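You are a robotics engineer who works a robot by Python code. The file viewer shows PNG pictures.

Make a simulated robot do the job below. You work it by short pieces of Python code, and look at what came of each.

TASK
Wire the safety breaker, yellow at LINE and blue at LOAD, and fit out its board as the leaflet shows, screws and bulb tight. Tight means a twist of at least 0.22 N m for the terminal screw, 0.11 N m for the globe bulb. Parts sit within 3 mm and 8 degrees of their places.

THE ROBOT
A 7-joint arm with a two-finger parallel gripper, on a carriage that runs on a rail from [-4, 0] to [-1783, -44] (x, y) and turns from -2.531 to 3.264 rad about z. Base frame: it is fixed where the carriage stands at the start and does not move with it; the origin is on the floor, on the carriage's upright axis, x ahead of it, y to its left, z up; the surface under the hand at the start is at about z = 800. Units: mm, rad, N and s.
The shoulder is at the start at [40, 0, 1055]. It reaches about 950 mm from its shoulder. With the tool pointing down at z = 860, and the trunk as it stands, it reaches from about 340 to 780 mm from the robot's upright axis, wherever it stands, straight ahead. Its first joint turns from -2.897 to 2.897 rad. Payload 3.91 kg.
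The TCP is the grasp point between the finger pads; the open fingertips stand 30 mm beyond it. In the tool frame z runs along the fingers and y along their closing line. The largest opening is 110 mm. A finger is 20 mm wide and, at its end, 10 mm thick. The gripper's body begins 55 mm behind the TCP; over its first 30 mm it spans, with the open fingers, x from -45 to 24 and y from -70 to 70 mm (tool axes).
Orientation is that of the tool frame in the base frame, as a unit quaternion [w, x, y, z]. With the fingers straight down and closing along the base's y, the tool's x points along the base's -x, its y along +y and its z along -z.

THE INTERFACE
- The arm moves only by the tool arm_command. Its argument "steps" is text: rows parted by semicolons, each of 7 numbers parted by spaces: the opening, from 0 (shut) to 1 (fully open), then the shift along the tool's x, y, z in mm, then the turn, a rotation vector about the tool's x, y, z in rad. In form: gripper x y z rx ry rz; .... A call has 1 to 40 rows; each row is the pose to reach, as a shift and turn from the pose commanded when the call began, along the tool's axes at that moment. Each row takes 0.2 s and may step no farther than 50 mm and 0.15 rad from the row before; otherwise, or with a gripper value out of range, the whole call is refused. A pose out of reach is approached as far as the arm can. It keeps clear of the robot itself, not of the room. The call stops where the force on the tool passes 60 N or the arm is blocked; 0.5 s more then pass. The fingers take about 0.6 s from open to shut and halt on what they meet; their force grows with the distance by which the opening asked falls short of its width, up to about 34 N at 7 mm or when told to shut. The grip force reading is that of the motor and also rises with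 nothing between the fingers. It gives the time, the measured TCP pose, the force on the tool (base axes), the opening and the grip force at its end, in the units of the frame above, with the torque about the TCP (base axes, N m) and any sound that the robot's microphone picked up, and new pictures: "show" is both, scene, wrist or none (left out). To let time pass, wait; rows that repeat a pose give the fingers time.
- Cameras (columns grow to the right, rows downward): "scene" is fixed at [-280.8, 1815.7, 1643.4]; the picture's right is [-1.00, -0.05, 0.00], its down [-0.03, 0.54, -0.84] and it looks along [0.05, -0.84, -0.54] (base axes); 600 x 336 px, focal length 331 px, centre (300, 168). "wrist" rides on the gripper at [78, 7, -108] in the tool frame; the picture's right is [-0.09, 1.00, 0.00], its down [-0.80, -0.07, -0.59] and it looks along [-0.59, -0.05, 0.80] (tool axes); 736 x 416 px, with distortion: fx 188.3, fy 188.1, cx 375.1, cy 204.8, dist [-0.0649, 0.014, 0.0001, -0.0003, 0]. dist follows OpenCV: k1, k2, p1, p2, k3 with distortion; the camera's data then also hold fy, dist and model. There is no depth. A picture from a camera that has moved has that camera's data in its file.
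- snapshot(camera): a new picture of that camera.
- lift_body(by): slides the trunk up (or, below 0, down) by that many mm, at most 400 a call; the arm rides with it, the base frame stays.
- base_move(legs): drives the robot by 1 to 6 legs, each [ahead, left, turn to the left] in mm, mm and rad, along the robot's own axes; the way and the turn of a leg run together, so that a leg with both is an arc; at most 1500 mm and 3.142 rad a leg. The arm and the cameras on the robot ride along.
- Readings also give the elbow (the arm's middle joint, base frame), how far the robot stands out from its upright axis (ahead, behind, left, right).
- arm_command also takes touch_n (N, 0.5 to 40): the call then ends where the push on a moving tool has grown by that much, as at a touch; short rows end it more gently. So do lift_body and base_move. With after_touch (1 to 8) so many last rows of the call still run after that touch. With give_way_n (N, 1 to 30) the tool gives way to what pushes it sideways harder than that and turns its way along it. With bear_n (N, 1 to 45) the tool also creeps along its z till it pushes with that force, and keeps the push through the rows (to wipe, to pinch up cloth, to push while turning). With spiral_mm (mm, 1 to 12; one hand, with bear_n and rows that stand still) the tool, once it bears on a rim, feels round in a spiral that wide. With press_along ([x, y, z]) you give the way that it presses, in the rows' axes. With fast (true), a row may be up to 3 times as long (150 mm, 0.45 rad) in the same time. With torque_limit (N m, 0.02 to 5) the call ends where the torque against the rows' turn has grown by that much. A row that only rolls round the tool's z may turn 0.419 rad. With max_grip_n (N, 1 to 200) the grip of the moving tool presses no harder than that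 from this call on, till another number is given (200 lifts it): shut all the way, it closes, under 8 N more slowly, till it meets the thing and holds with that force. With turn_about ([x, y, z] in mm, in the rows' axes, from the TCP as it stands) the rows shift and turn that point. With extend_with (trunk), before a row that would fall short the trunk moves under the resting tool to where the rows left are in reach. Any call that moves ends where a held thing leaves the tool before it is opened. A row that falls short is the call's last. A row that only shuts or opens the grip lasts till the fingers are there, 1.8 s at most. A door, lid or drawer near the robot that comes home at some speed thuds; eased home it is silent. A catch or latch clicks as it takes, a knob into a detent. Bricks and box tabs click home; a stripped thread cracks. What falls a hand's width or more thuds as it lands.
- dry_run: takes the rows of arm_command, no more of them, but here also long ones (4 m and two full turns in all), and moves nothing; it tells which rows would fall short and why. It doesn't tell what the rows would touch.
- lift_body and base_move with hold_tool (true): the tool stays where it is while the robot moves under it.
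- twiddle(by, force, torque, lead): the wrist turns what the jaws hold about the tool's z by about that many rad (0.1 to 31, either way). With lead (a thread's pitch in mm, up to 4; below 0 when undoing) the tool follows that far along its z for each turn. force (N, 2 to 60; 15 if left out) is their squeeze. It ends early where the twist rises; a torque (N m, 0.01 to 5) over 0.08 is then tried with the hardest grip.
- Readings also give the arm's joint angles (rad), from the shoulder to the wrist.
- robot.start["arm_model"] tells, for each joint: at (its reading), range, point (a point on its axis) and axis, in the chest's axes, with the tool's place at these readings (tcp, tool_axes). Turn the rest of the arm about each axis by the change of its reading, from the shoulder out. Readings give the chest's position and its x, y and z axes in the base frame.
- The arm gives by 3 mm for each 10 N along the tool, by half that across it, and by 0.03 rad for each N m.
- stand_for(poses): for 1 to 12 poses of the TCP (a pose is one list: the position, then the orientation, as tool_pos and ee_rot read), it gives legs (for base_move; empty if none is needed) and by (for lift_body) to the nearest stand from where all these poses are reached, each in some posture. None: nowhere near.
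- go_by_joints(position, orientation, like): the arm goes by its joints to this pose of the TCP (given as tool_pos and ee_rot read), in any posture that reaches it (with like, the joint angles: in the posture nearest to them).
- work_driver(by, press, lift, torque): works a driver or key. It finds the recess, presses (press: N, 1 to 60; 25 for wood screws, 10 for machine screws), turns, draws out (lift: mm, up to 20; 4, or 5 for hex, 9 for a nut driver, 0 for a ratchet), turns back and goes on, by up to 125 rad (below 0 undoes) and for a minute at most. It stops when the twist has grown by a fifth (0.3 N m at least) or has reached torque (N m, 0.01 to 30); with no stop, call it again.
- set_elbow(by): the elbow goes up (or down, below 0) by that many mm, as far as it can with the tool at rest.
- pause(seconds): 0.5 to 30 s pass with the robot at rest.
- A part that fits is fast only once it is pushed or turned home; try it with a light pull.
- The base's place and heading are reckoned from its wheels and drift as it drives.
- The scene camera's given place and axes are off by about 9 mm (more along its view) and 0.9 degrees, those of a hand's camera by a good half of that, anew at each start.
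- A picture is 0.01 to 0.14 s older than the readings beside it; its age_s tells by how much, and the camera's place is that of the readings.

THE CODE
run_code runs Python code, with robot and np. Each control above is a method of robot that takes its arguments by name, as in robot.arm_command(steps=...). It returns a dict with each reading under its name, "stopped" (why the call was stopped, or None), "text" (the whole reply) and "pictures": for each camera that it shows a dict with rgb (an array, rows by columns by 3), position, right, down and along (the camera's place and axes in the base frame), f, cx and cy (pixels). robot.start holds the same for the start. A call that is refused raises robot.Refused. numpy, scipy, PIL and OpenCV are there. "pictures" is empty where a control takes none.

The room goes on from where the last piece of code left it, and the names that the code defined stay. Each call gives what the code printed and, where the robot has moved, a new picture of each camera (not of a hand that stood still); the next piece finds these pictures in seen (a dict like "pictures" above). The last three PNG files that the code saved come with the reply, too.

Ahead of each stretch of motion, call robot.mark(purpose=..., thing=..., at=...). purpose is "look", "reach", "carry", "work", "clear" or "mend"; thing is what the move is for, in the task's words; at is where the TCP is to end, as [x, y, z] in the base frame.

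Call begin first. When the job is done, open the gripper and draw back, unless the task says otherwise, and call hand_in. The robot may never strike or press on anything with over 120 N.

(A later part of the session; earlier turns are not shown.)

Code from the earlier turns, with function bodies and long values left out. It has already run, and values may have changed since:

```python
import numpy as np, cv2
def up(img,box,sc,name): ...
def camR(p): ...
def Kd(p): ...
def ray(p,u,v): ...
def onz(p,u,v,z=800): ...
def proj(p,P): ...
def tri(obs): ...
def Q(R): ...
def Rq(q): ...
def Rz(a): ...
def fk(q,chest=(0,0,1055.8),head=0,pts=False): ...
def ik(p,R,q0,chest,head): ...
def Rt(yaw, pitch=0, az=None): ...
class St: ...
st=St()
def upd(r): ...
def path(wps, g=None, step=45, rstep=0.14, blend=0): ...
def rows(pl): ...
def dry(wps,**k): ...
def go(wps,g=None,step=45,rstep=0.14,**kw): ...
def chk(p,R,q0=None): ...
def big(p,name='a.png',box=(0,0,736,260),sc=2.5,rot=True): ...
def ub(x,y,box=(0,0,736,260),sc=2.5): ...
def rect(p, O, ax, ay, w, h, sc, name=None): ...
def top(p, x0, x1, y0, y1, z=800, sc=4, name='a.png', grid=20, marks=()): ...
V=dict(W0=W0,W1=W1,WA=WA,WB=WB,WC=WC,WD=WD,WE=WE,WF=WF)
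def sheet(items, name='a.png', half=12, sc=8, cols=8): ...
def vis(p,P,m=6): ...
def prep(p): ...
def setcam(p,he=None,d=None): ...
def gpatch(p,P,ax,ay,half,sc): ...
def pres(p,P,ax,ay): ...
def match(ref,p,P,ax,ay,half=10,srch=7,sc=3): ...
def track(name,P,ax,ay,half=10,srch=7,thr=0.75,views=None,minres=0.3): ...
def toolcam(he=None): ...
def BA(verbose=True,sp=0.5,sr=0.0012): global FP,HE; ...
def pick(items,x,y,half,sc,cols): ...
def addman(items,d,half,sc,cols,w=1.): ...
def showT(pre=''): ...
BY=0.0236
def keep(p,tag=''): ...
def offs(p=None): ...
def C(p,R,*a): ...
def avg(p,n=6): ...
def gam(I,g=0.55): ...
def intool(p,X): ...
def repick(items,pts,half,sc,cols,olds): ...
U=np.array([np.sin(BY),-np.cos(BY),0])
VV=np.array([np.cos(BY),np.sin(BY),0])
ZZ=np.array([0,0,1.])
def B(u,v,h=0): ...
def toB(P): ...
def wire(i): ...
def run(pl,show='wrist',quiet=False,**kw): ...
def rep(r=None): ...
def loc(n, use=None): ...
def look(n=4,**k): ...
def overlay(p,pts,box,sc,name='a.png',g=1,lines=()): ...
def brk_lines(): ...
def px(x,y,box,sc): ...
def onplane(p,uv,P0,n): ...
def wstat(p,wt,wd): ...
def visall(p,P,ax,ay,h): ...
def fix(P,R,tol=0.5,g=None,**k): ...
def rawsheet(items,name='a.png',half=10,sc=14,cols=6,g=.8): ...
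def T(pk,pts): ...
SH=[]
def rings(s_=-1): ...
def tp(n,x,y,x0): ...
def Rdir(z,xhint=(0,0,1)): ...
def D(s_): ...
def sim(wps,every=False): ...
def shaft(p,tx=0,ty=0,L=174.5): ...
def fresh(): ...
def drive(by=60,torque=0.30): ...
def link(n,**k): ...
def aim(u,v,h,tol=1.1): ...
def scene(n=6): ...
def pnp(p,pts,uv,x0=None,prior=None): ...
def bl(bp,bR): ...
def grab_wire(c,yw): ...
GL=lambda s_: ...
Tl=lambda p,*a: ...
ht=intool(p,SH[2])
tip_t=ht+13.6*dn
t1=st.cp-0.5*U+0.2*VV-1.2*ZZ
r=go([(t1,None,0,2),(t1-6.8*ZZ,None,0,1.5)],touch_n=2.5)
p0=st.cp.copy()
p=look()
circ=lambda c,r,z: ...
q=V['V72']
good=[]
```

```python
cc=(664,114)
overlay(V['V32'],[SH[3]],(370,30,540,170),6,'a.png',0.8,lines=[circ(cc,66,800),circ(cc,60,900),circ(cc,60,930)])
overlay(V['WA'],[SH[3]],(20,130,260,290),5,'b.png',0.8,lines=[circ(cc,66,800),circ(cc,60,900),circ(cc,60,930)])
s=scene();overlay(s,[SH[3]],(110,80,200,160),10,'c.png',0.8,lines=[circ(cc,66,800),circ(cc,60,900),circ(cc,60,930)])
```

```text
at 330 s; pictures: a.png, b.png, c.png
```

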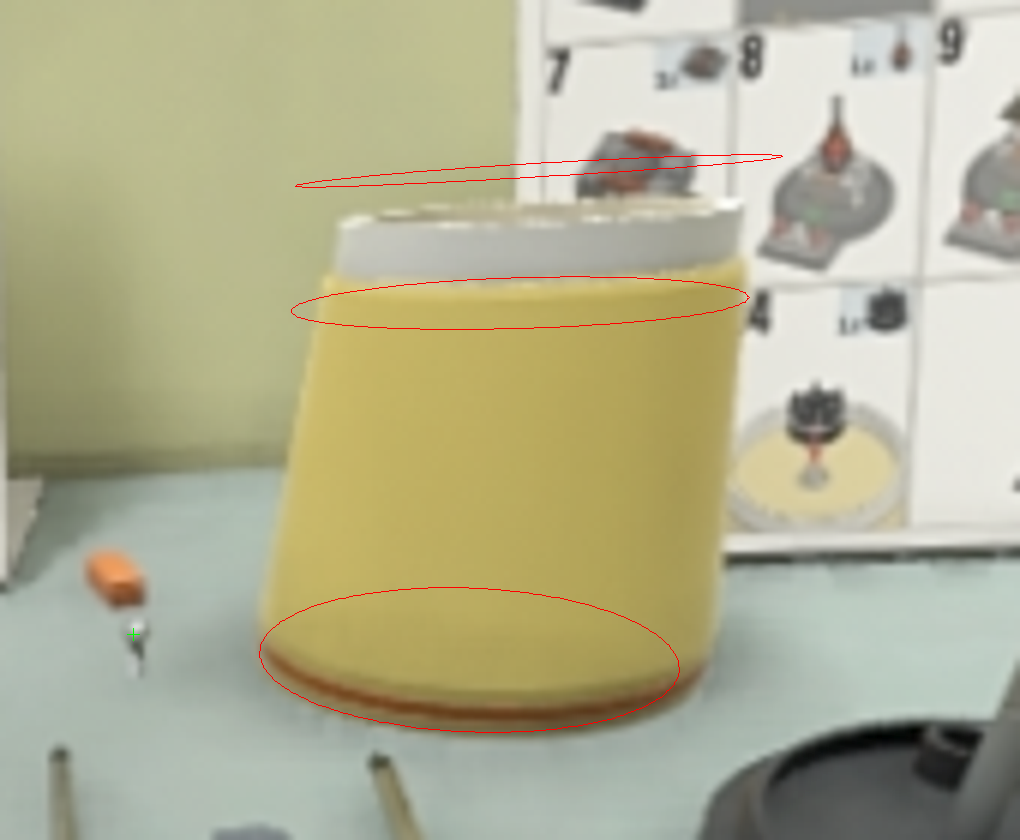

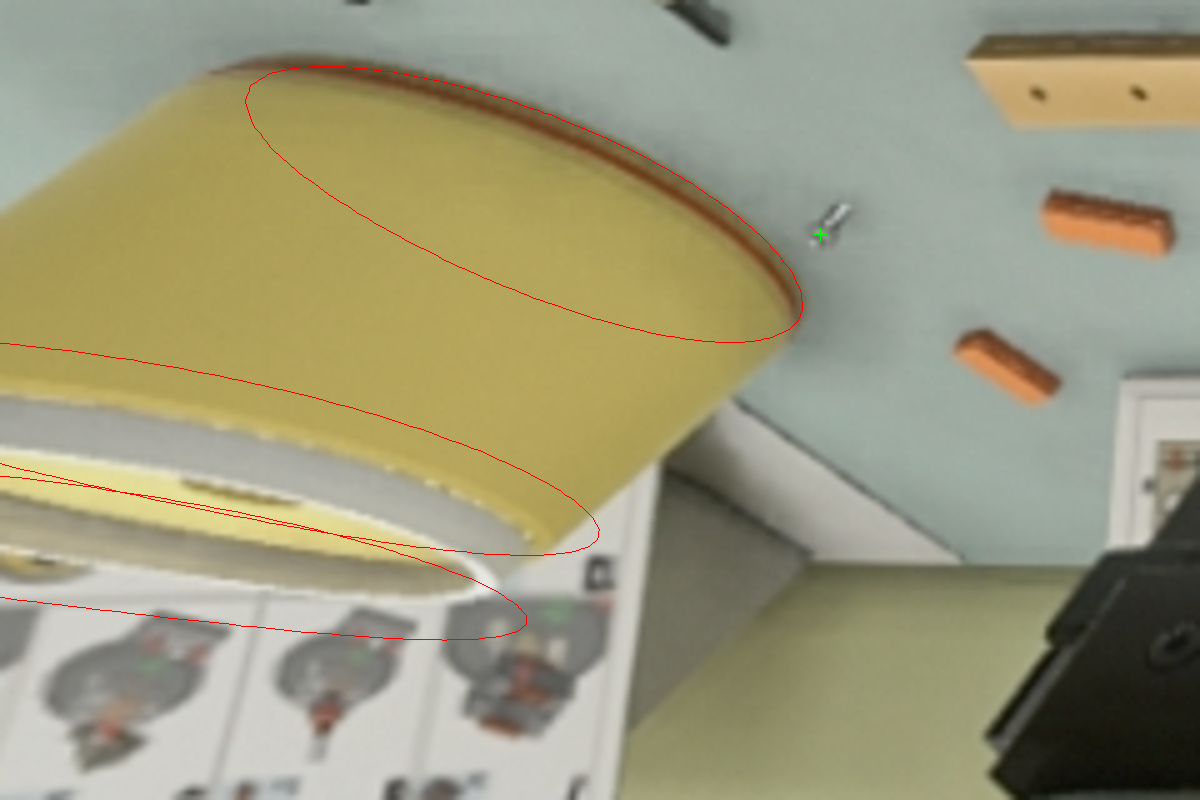

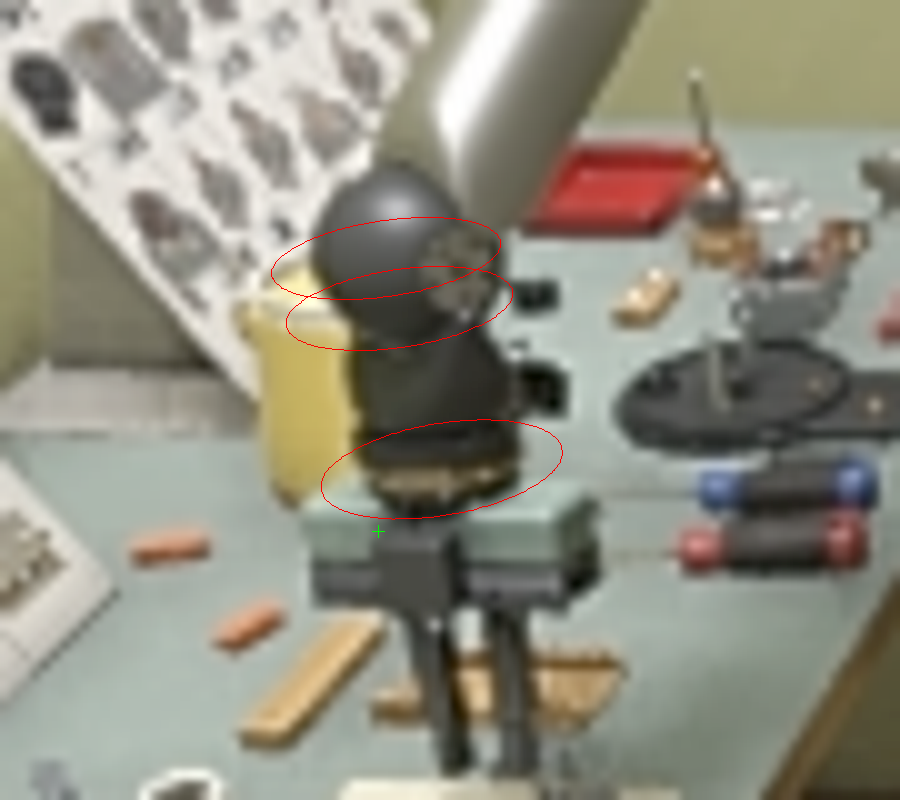

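```python
SH[3]=np.array([651.5,220.3,813.3])
Rs=Rt(-1.05,0.2);ht=np.array([-6.8,0,26.3]);pg=SH[3]-Rs@ht;print(pg)
robot.mark(purpose='reach',thing='terminal screw',at=pg.tolist())
st.op=np.array([0,0,0.5]);st.oR=np.eye(3)
wps=[((510,440,925),Rt(0.6,0.12),0.16),((590,320,905),Rt(-0.5,0.15),0.16),C(pg+[-6,18,36],Rs,0.16),C(pg+[0,0,14],Rs,0.16,20)]
sim(wps)
go(wps);p=look()
print(intool(p,SH[3]))
overlay(p,[SH[3],SH[3]-[0,0,13.6]],(335,130,425,225),12,'a.png',0.8)
```

```text
[645.58 230.61 837.72]
[510. 440. 925.] [ 0.15  0.89 -0.05  1.43  0.04  0.71  0.08] 0.0
[590. 320. 905.] [ 0.14  0.97 -0.38  1.39  0.26  0.75  0.85] 0.0
[639.58 248.61 874.22] [ 0.2   1.13 -0.53  1.23  0.36  0.86  1.26] 0.0
[645.58 230.61 852.22] [ 0.23  1.17 -0.51  1.23  0.37  0.82  1.23] 0.0
worst 0.0 rows 22
t 334.9 p [644.1, 229.8, 851.6] z [0.1, -0.173, -0.98] y [0.869, 0.495, 0.001] F [0.7, -0.4, 0.2] T [0.03, 0.0, -0.04] w 18.0 gf 0.0 q [0.229, 1.166, -0.52, 1.229, 0.377, 0.82, 1.234]
loc V80 0 d [0. 0. 0. 0. 0. 0.] med None ep [644.06 230.47 851.82]
est [644.06 230.47 851.82] offset [1.52 0.14 0.41] [0.97 1.8  3.53]
[-4.55  1.4  40.25]
at 335 s; pictures: scene, wrist, a.png
```

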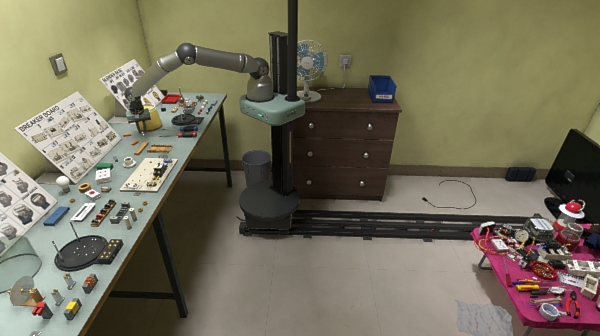

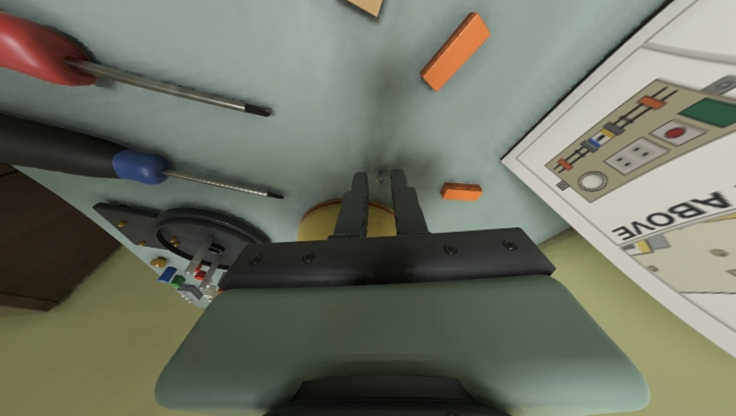

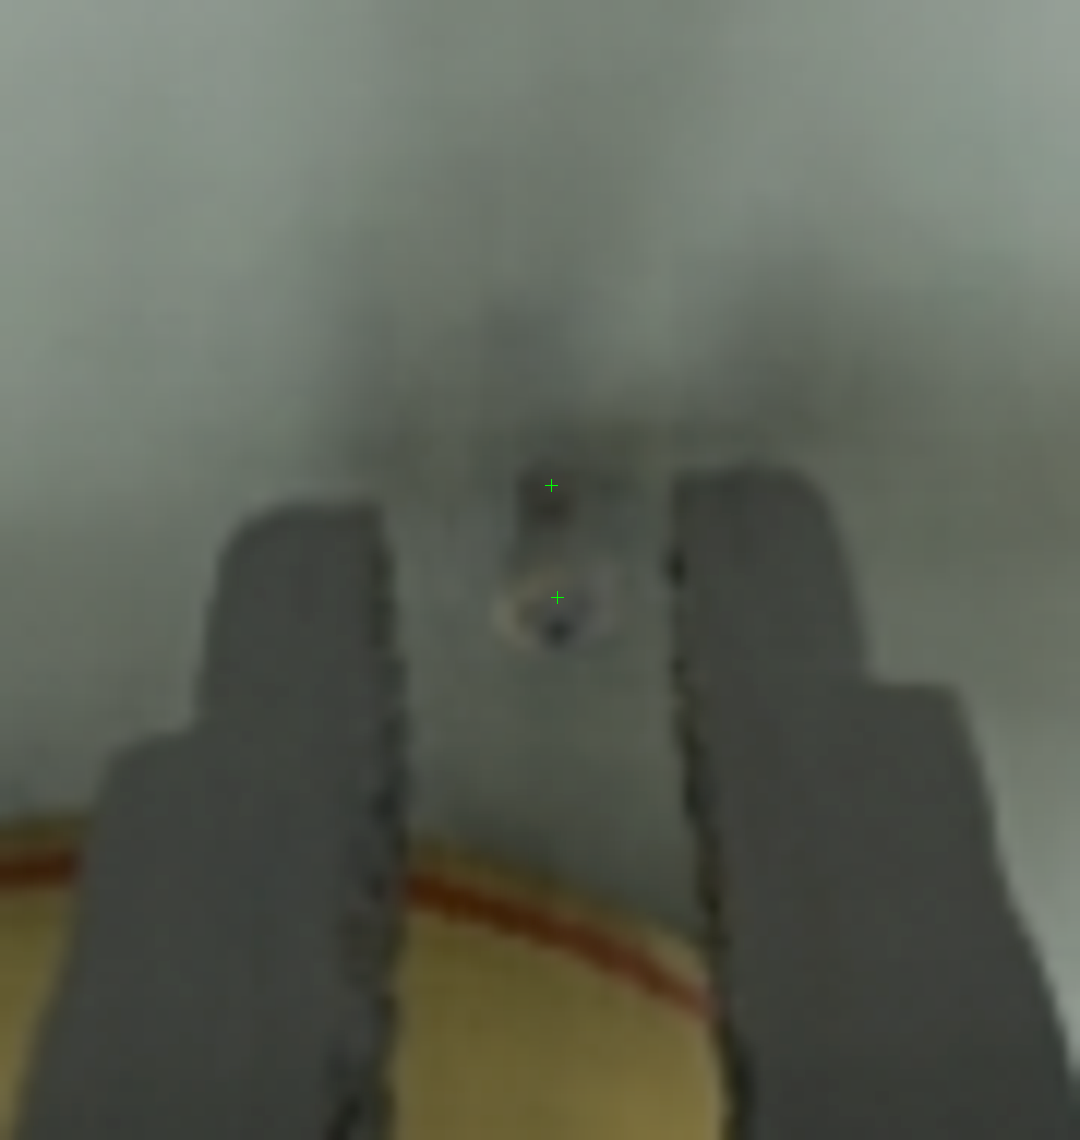

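```python
SH[3]=SH[3]+0.8*np.array([np.cos(-1.05),np.sin(-1.05),0]);pg=SH[3]-Rs@ht
st.op=st.op*0.8
go([C(pg+[0,0,6],Rs,0.14,8),C(pg,Rs,0.14,6)]);p=look()
print(intool(p,SH[3]))
overlay(p,[SH[3],SH[3]-[0,0,13.6]],(345,140,415,215),15,'a.png',0.6,lines=[[Tl(p,x,0,26) for x in(-10,10)]])
```

```text
t 335.9 p [647.8, 229.7, 837.0] z [0.1, -0.173, -0.98] y [0.869, 0.495, 0.001] F [-0.3, 0.2, 0.3] T [0.02, -0.01, -0.03] w 15.0 gf 0.0 q [0.239, 1.199, -0.515, 1.204, 0.382, 0.812, 1.236]
loc V81 0 d [0. 0. 0. 0. 0. 0.] med None ep [647.42 229.77 836.95]
est [647.42 229.77 836.95] offset [-0.22  0.26  1.1 ] [2.71 3.41 5.5 ]
[-6.07 -1.16 25.39]
at 336 s; pictures: scene, wrist, a.png
```

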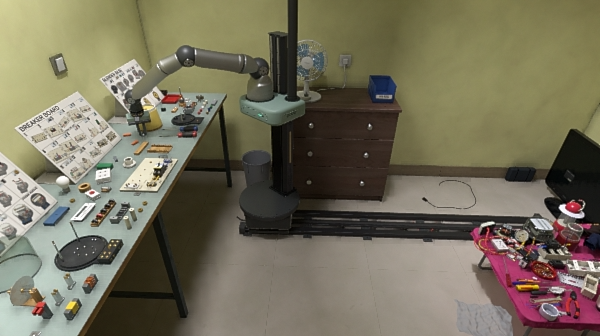

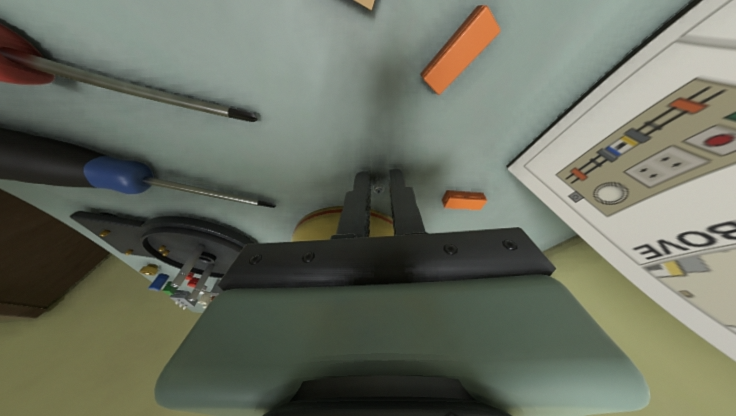

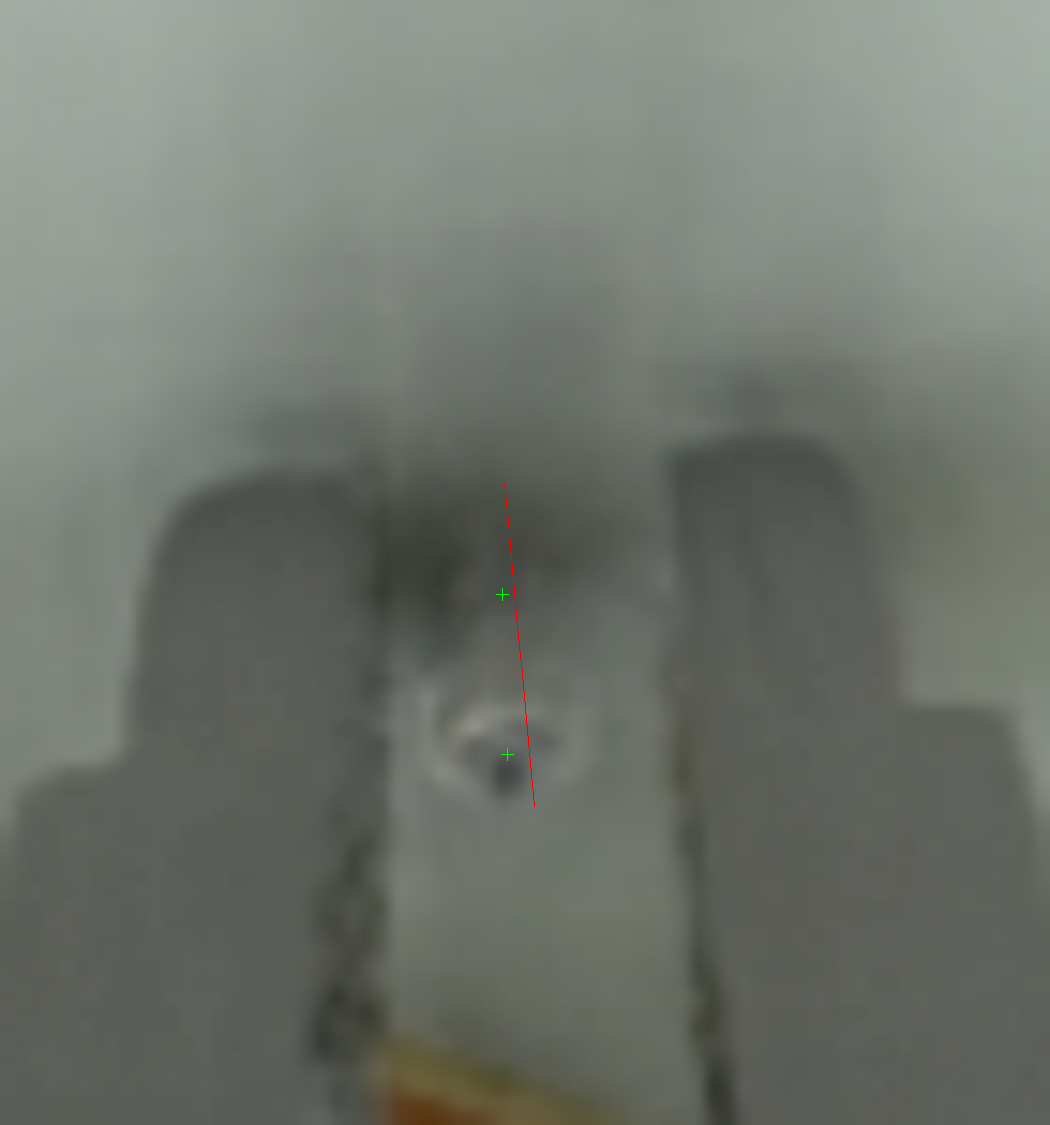

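```python
go([(st.cp+Rs@np.array([0.7,-0.85,-0.9]),None,0.14,5)],touch_n=3);p=look()
print(intool(p,SH[3]))
overlay(p,[SH[3],SH[3]-[0,0,13.6]],(345,140,415,215),15,'a.png',0.6,lines=[[Tl(p,x,0,26) for x in(-10,10)]])
```

```text
t 336.3 p [646.4, 229.9, 837.8] z [0.1, -0.173, -0.98] y [0.869, 0.495, 0.001] F [-1.1, -0.1, 0.3] T [-0.02, 0.0, -0.01] w 15.0 gf 0.1 q [0.237, 1.194, -0.515, 1.211, 0.382, 0.808, 1.234]
loc V82 0 d [0. 0. 0. 0. 0. 0.] med None ep [646.46 229.64 838.  ]
est [646.46 229.64 838.  ] offset [-0.43  0.72  0.79] [2.27 4.33 7.82]
[-6.21 -0.26 26.49]
at 336 s; pictures: scene, wrist, a.png
```

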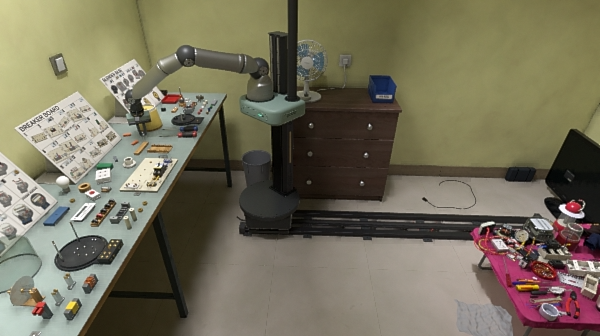

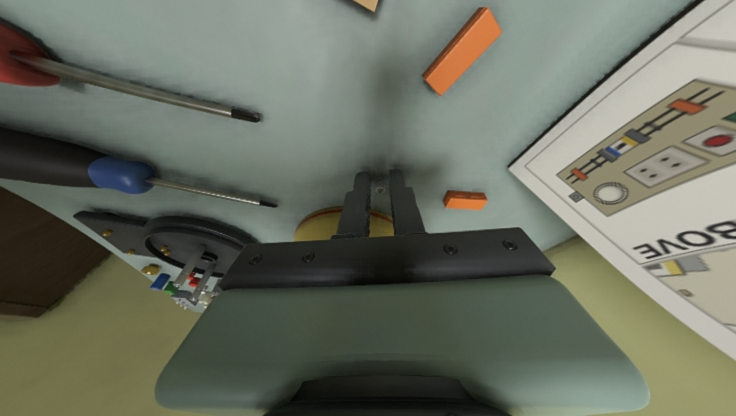

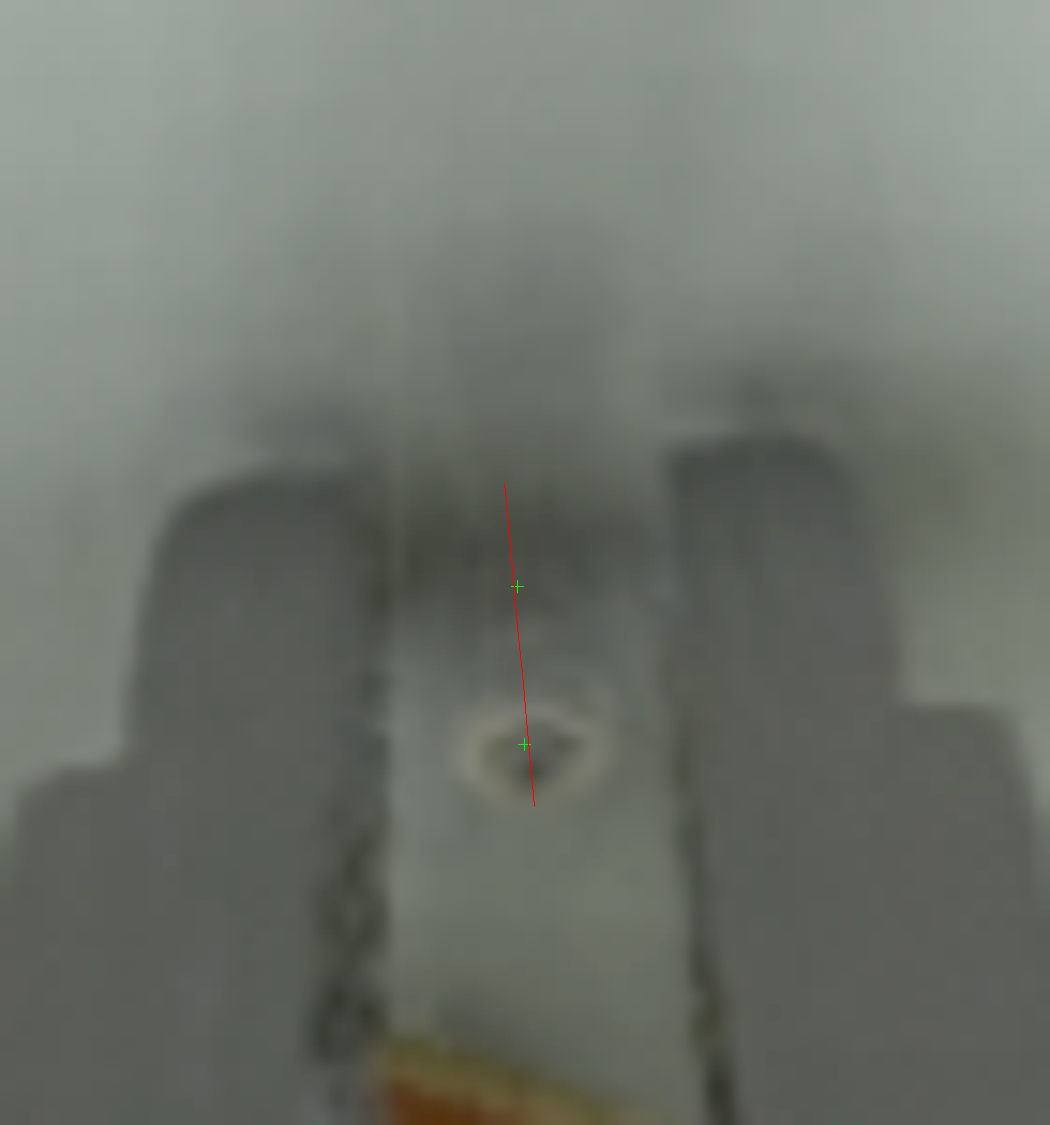

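```python
ht=intool(p,SH[3])+[-0.2,0,0];ht[1]=0;dn=p['eR'].T@np.array([0,0,-1.0]);dn[1]=0;tip_t=ht+13.6*dn
go([(st.cp,None,0.0)],max_grip_n=7)
pp=B(28.3,-8.45,21.7+14);Rp=Rt(np.pi/2+BY-0.47,np.arctan2(dn[0],dn[2]));ps=pp-Rp@tip_t;print(ht,tip_t,ps)
robot.mark(purpose='carry',thing='terminal screw',at=(ps-[0,0,18]).tolist())
go([(st.cp+[0,0,8],None,0.0,8),(st.cp+[-6,14,30],None,0.0,25)]);p=look()
overlay(p,[Tl(p,*ht),Tl(p,*tip_t)],(345,140,415,215),15,'a.png',0.7)
```

```text
t 337.7 p [646.3, 230.2, 838.1] z [0.1, -0.169, -0.981] y [0.87, 0.494, 0.004] F [0.5, -0.9, 0.3] T [-0.04, -0.01, 0.0] w 8.2 gf 14.1 q [0.239, 1.192, -0.511, 1.213, 0.384, 0.806, 1.232]
    {'mean force': [0.02, 0.35, 0.19]} 
[-6.41  0.   26.49] [-3.68  0.   39.81] [384.06 560.54 885.61]
t 338.7 p [639.5, 243.3, 868.9] z [0.101, -0.17, -0.98] y [0.87, 0.494, 0.005] F [0.1, 0.5, 0.0] T [0.03, 0.0, 0.02] w 8.2 gf 14.4 q [0.204, 1.138, -0.527, 1.239, 0.374, 0.841, 1.25]
loc V83 1 d [-0.21  0.49 -0.07  0.07  0.1   0.42] med 0.3 ep [638.95 243.66 868.85]
est [638.95 243.66 868.85] offset [ 1.08  0.7  -0.05] [-1.96  4.47  7.76]
at 339 s; pictures: scene, wrist, a.png
```

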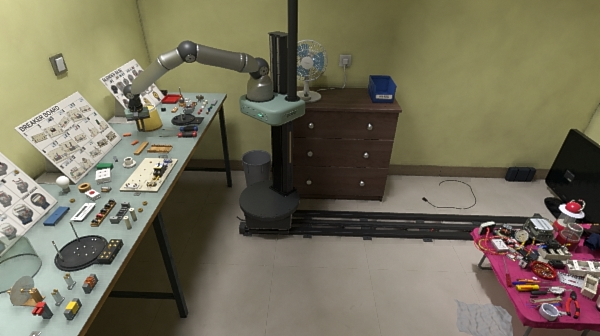

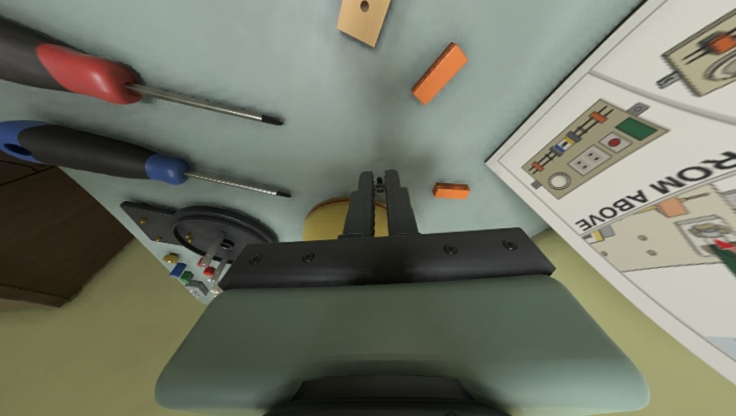

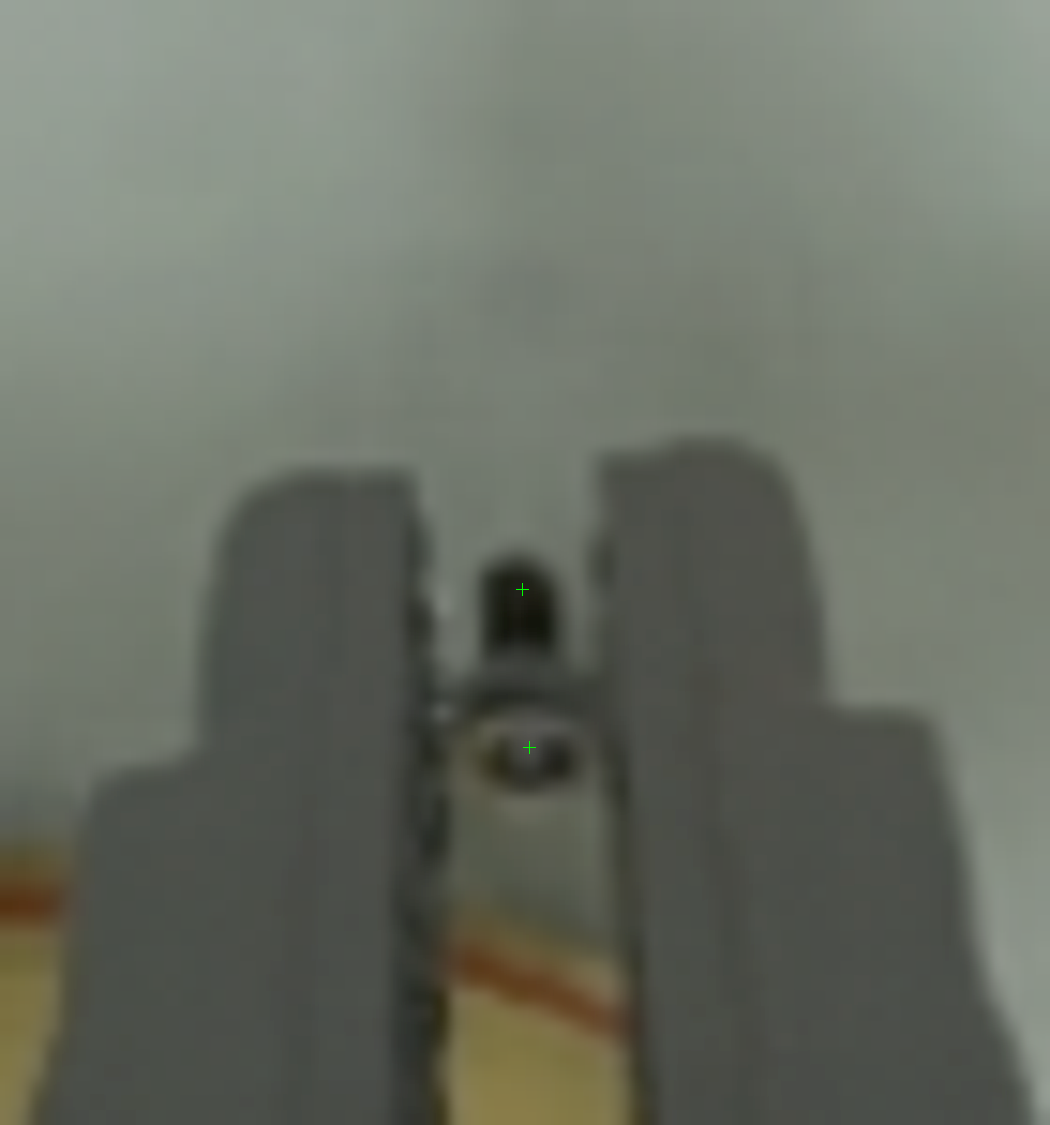

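```python
ht=np.array([-5.5,0,26.4]);tip_t=ht+13.6*dn;print(tip_t)
Rp=Rt(np.pi/2+BY-0.35,np.arctan2(dn[0],dn[2]));ps=B(28.3,-8.45,21.7+14)-Rp@tip_t
st.op=np.array([-0.5,-0.6,0.9]);st.oR=np.eye(3)
wps=[((590,320,905),Rt(-0.5,0.17),0),((490,450,920),Rt(0.6,0.17),0),C(ps+[15,-20,18],Rp,0),C(ps,Rp,0,12)]
sim(wps);go(wps);p=look()
print('tip',toB(Tl(p,*tip_t)))
overlay(p,[Tl(p,*ht),Tl(p,*tip_t)],(335,130,425,225),12,'a.png',0.7,lines=rings(1))
```

```text
[-2.77  0.   39.72]
[590. 320. 905.] [ 0.13  0.97 -0.39  1.4   0.26  0.74  0.86] 0.0
[490. 450. 920.] [ 0.12  0.86 -0.05  1.51  0.02  0.61  0.13] 0.0
[400.14 540.28 904.61] [ 0.08  0.9   0.17  1.5  -0.12  0.56 -0.26] 0.0
[385.14 560.28 886.61] [ 0.03  0.94  0.15  1.46 -0.12  0.55 -0.22] 0.0
worst 0.0 rows 20
t 343.1 p [384.2, 560.4, 885.6] z [0.07, 0.192, -0.979] y [-0.947, 0.32, -0.005] F [-0.4, 0.3, 0.3] T [-0.02, 0.01, 0.0] w 8.2 gf 14.8 q [0.024, 0.944, 0.143, 1.463, -0.112, 0.546, -0.218]
loc V84 33 d [-0.16 -0.41 -0.26 -4.59  2.07 -0.35] med 0.3 ep [384.8  559.93 885.23]
est [384.8  559.93 885.23] offset [0.34 0.35 1.38] [2.79 3.23 0.19]
tip [29.34 -9.19 35.21]
at 343 s; pictures: scene, wrist, a.png
```

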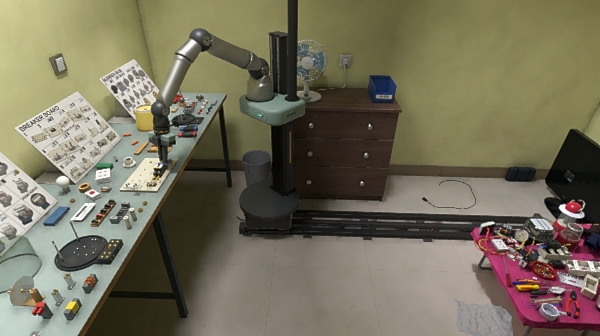

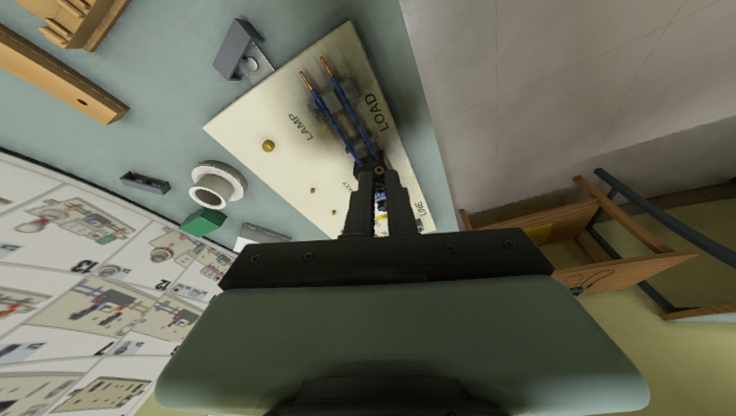

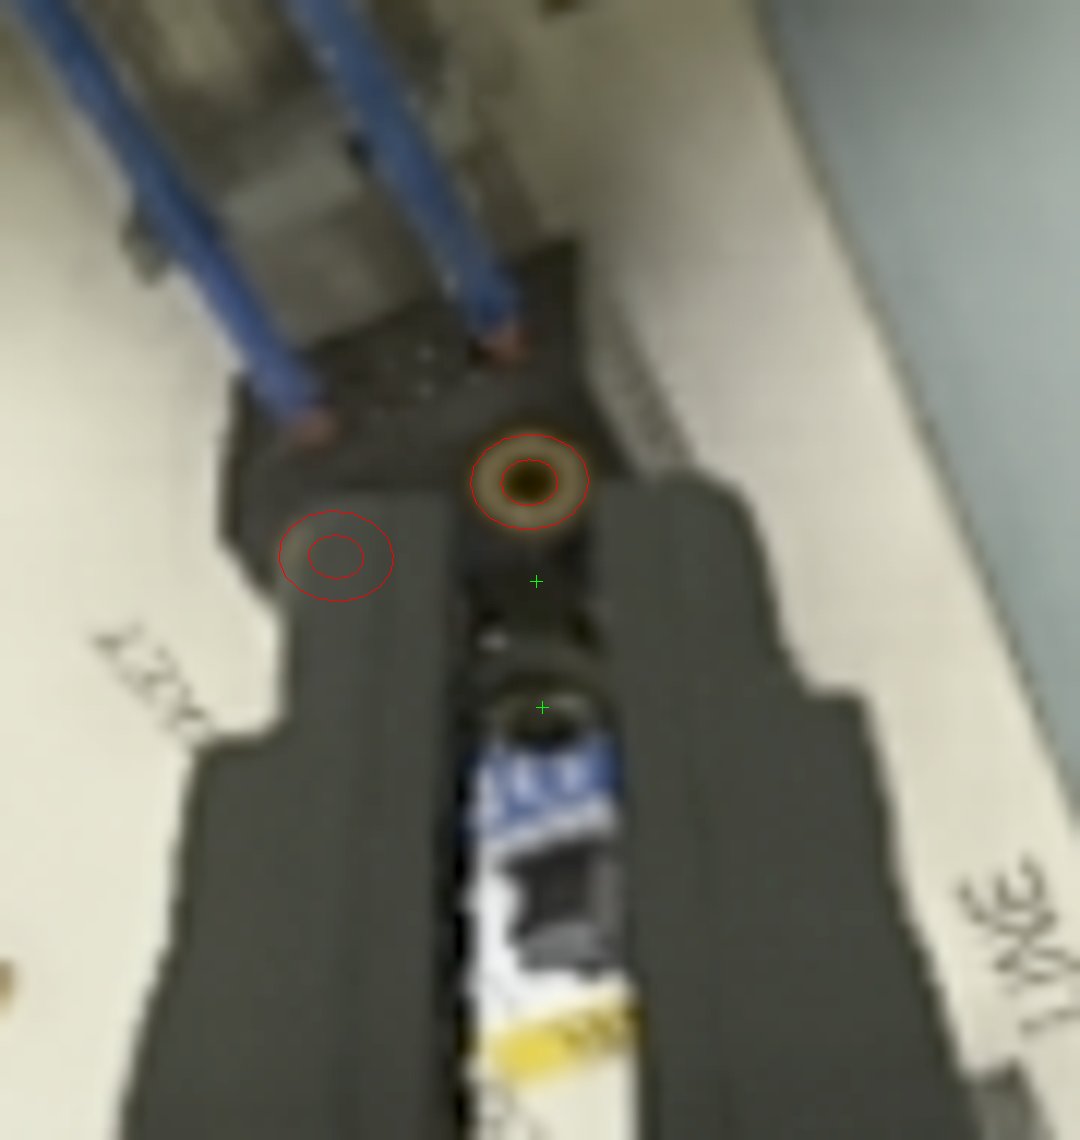

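```python
t1=st.cp-0.5*U+0.4*VV-3*ZZ
r=go([(t1,None,0,5),(t1-8.7*ZZ,None,0,4)],touch_n=3);p=look()
print('tip',toB(Tl(p,*tip_t)),r['stopped'])
overlay(p,[Tl(p,*ht),Tl(p,*tip_t)],(345,140,415,215),15,'a.png',0.7,lines=rings(1))
```

```text
t 344.3 p [387.6, 560.9, 873.8] z [0.069, 0.191, -0.979] y [-0.946, 0.323, -0.003] F [-0.5, 0.2, -0.6] T [0.01, -0.01, -0.01] w 8.2 gf 15.4 q [0.024, 0.967, 0.141, 1.452, -0.112, 0.534, -0.218]
loc V85 30 d [-1.1  -0.13  0.09 -4.88  0.58  0.62] med 0.35 ep [385.84 560.39 873.92]
est [385.84 560.39 873.92] offset [-0.31  0.4   0.98] [3.03 1.97 2.62]
tip [28.92 -8.16 23.89] None
at 344 s; pictures: scene, wrist, a.png
```

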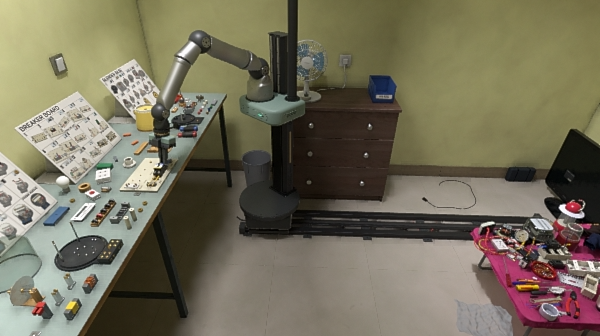

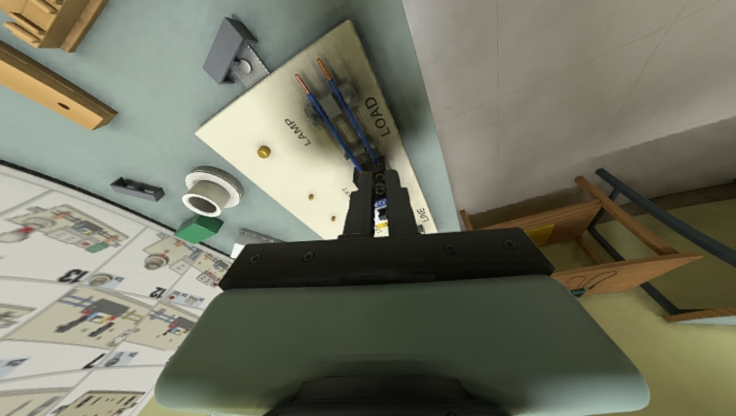

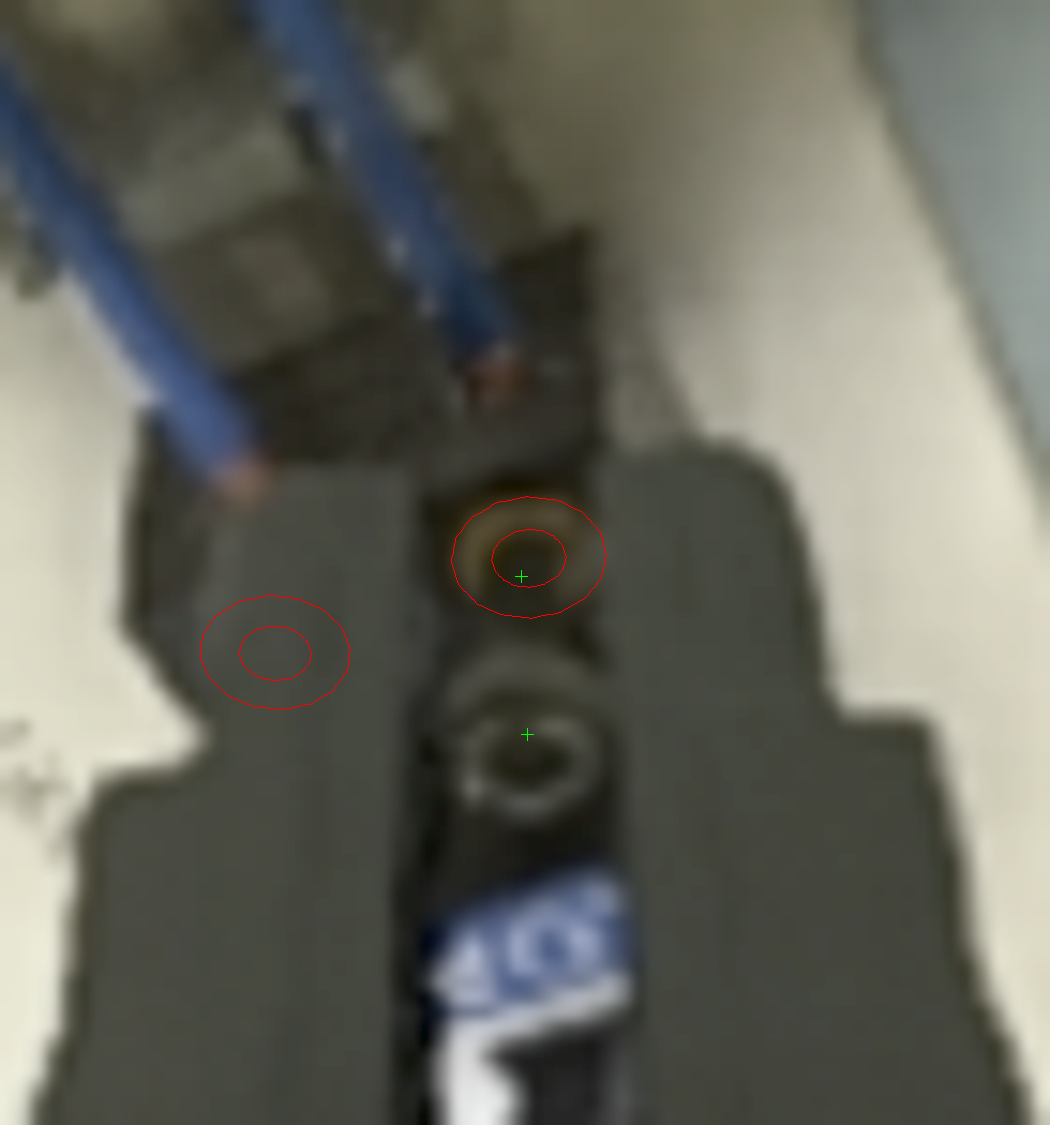

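```python
t1=st.cp-0.5*U-0.25*VV-1.3*ZZ
r=go([(t1,None,0,2),(t1-4.8*ZZ,None,0,1.3)],touch_n=2.5);p=look()
print('tip',toB(Tl(p,*tip_t)),r['stopped'])
overlay(p,[Tl(p,*ht),Tl(p,*tip_t)],(345,140,415,215),15,'a.png',0.7,lines=rings(1))
```

```text
t 345.8 p [386.1, 561.5, 870.4] z [0.069, 0.191, -0.979] y [-0.946, 0.323, -0.003] F [-0.8, -0.2, 0.1] T [-0.01, 0.0, -0.03] w 8.2 gf 15.0 q [0.023, 0.976, 0.14, 1.447, -0.112, 0.531, -0.218]
    {'stopped in row 5': "the force on the tool changed by as much as was asked; the commanded pose now lies on the row's line, as far along as the tool got"} 
loc V86 28 d [-0.53 -0.03  0.16 -4.84  1.08  0.04] med 0.38 ep [385.81 560.99 870.51]
est [385.81 560.99 870.51] offset [-0.54  0.29 -0.11] [3.17 2.23 2.49]
tip [28.32 -8.17 20.48] stopped in row 5: the force on the tool changed by as much as was asked; the commanded pose now lies on the row's line, as far along as the tool got
at 346 s; pictures: scene, wrist, a.png
```

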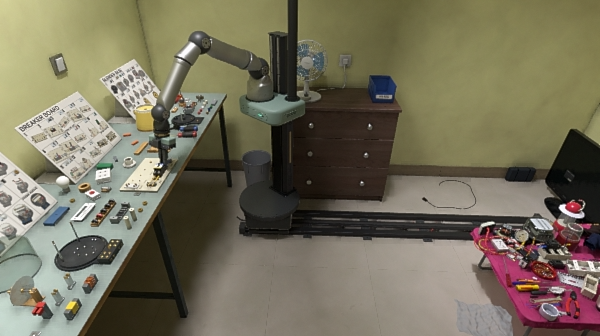

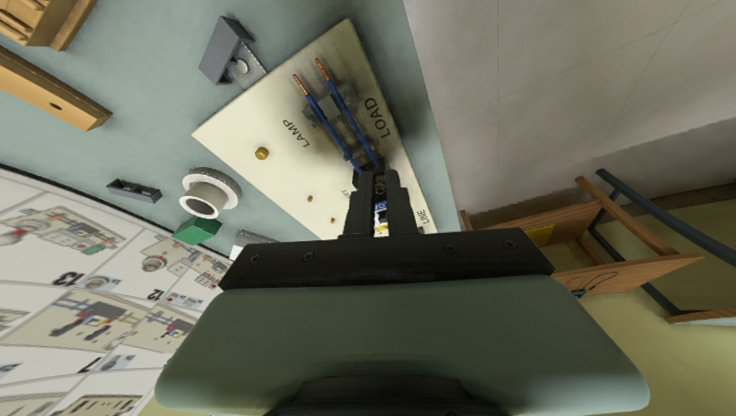

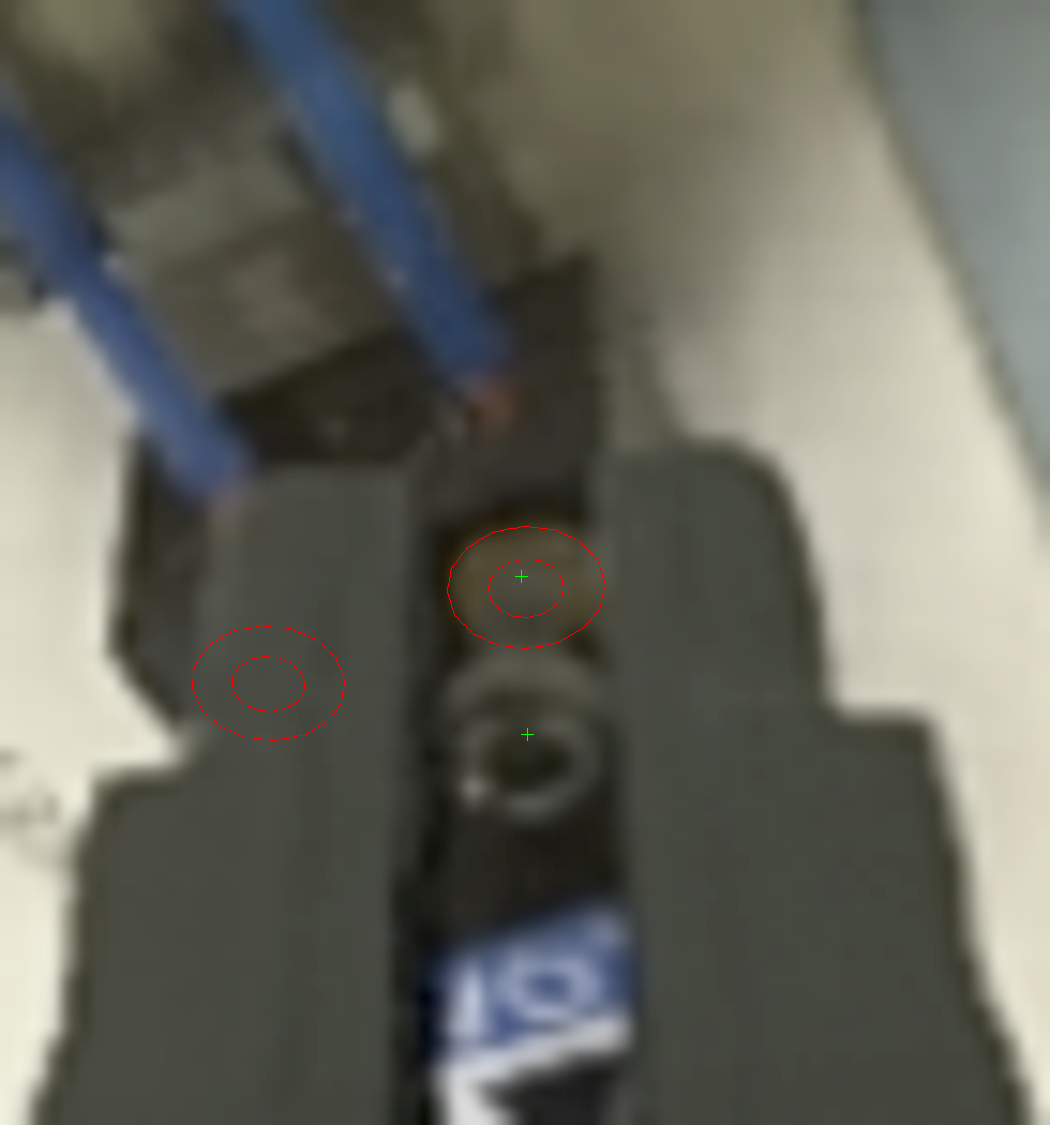

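```python
ax=np.array([np.cos(np.pi/2+BY-0.35),np.sin(np.pi/2+BY-0.35),0])
t1=st.cp+0.85*ax+0.25*Rp[:,1]+0.3*ZZ
r=go([(t1,None,0,2),(t1-3.6*ZZ,None,0,1.2)],touch_n=2.5);p=look()
print('tip',toB(Tl(p,*tip_t)),r['stopped'])
overlay(p,[Tl(p,*ht),Tl(p,*tip_t)],(345,140,415,215),15,'a.png',0.7,lines=rings(1))
```

```text
t 347.0 p [386.1, 561.6, 870.5] z [0.069, 0.191, -0.979] y [-0.946, 0.323, -0.003] F [0.9, 0.4, 0.7] T [0.01, -0.04, -0.02] w 8.2 gf 14.6 q [0.023, 0.976, 0.14, 1.447, -0.112, 0.531, -0.218]
    {'stopped in row 3': "the force on the tool changed by as much as was asked; the commanded pose now lies on the row's line, as far along as the tool got"} 
loc V87 28 d [-0.57 -0.07  0.13 -4.97  1.1  -0.06] med 0.37 ep [385.77 561.05 870.52]
est [385.77 561.05 870.52] offset [-0.49  0.58 -0.  ] [3.3  2.22 2.61]
tip [28.27 -8.21 20.49] stopped in row 3: the force on the tool changed by as much as was asked; the commanded pose now lies on the row's line, as far along as the tool got
at 347 s; pictures: scene, wrist, a.png
```

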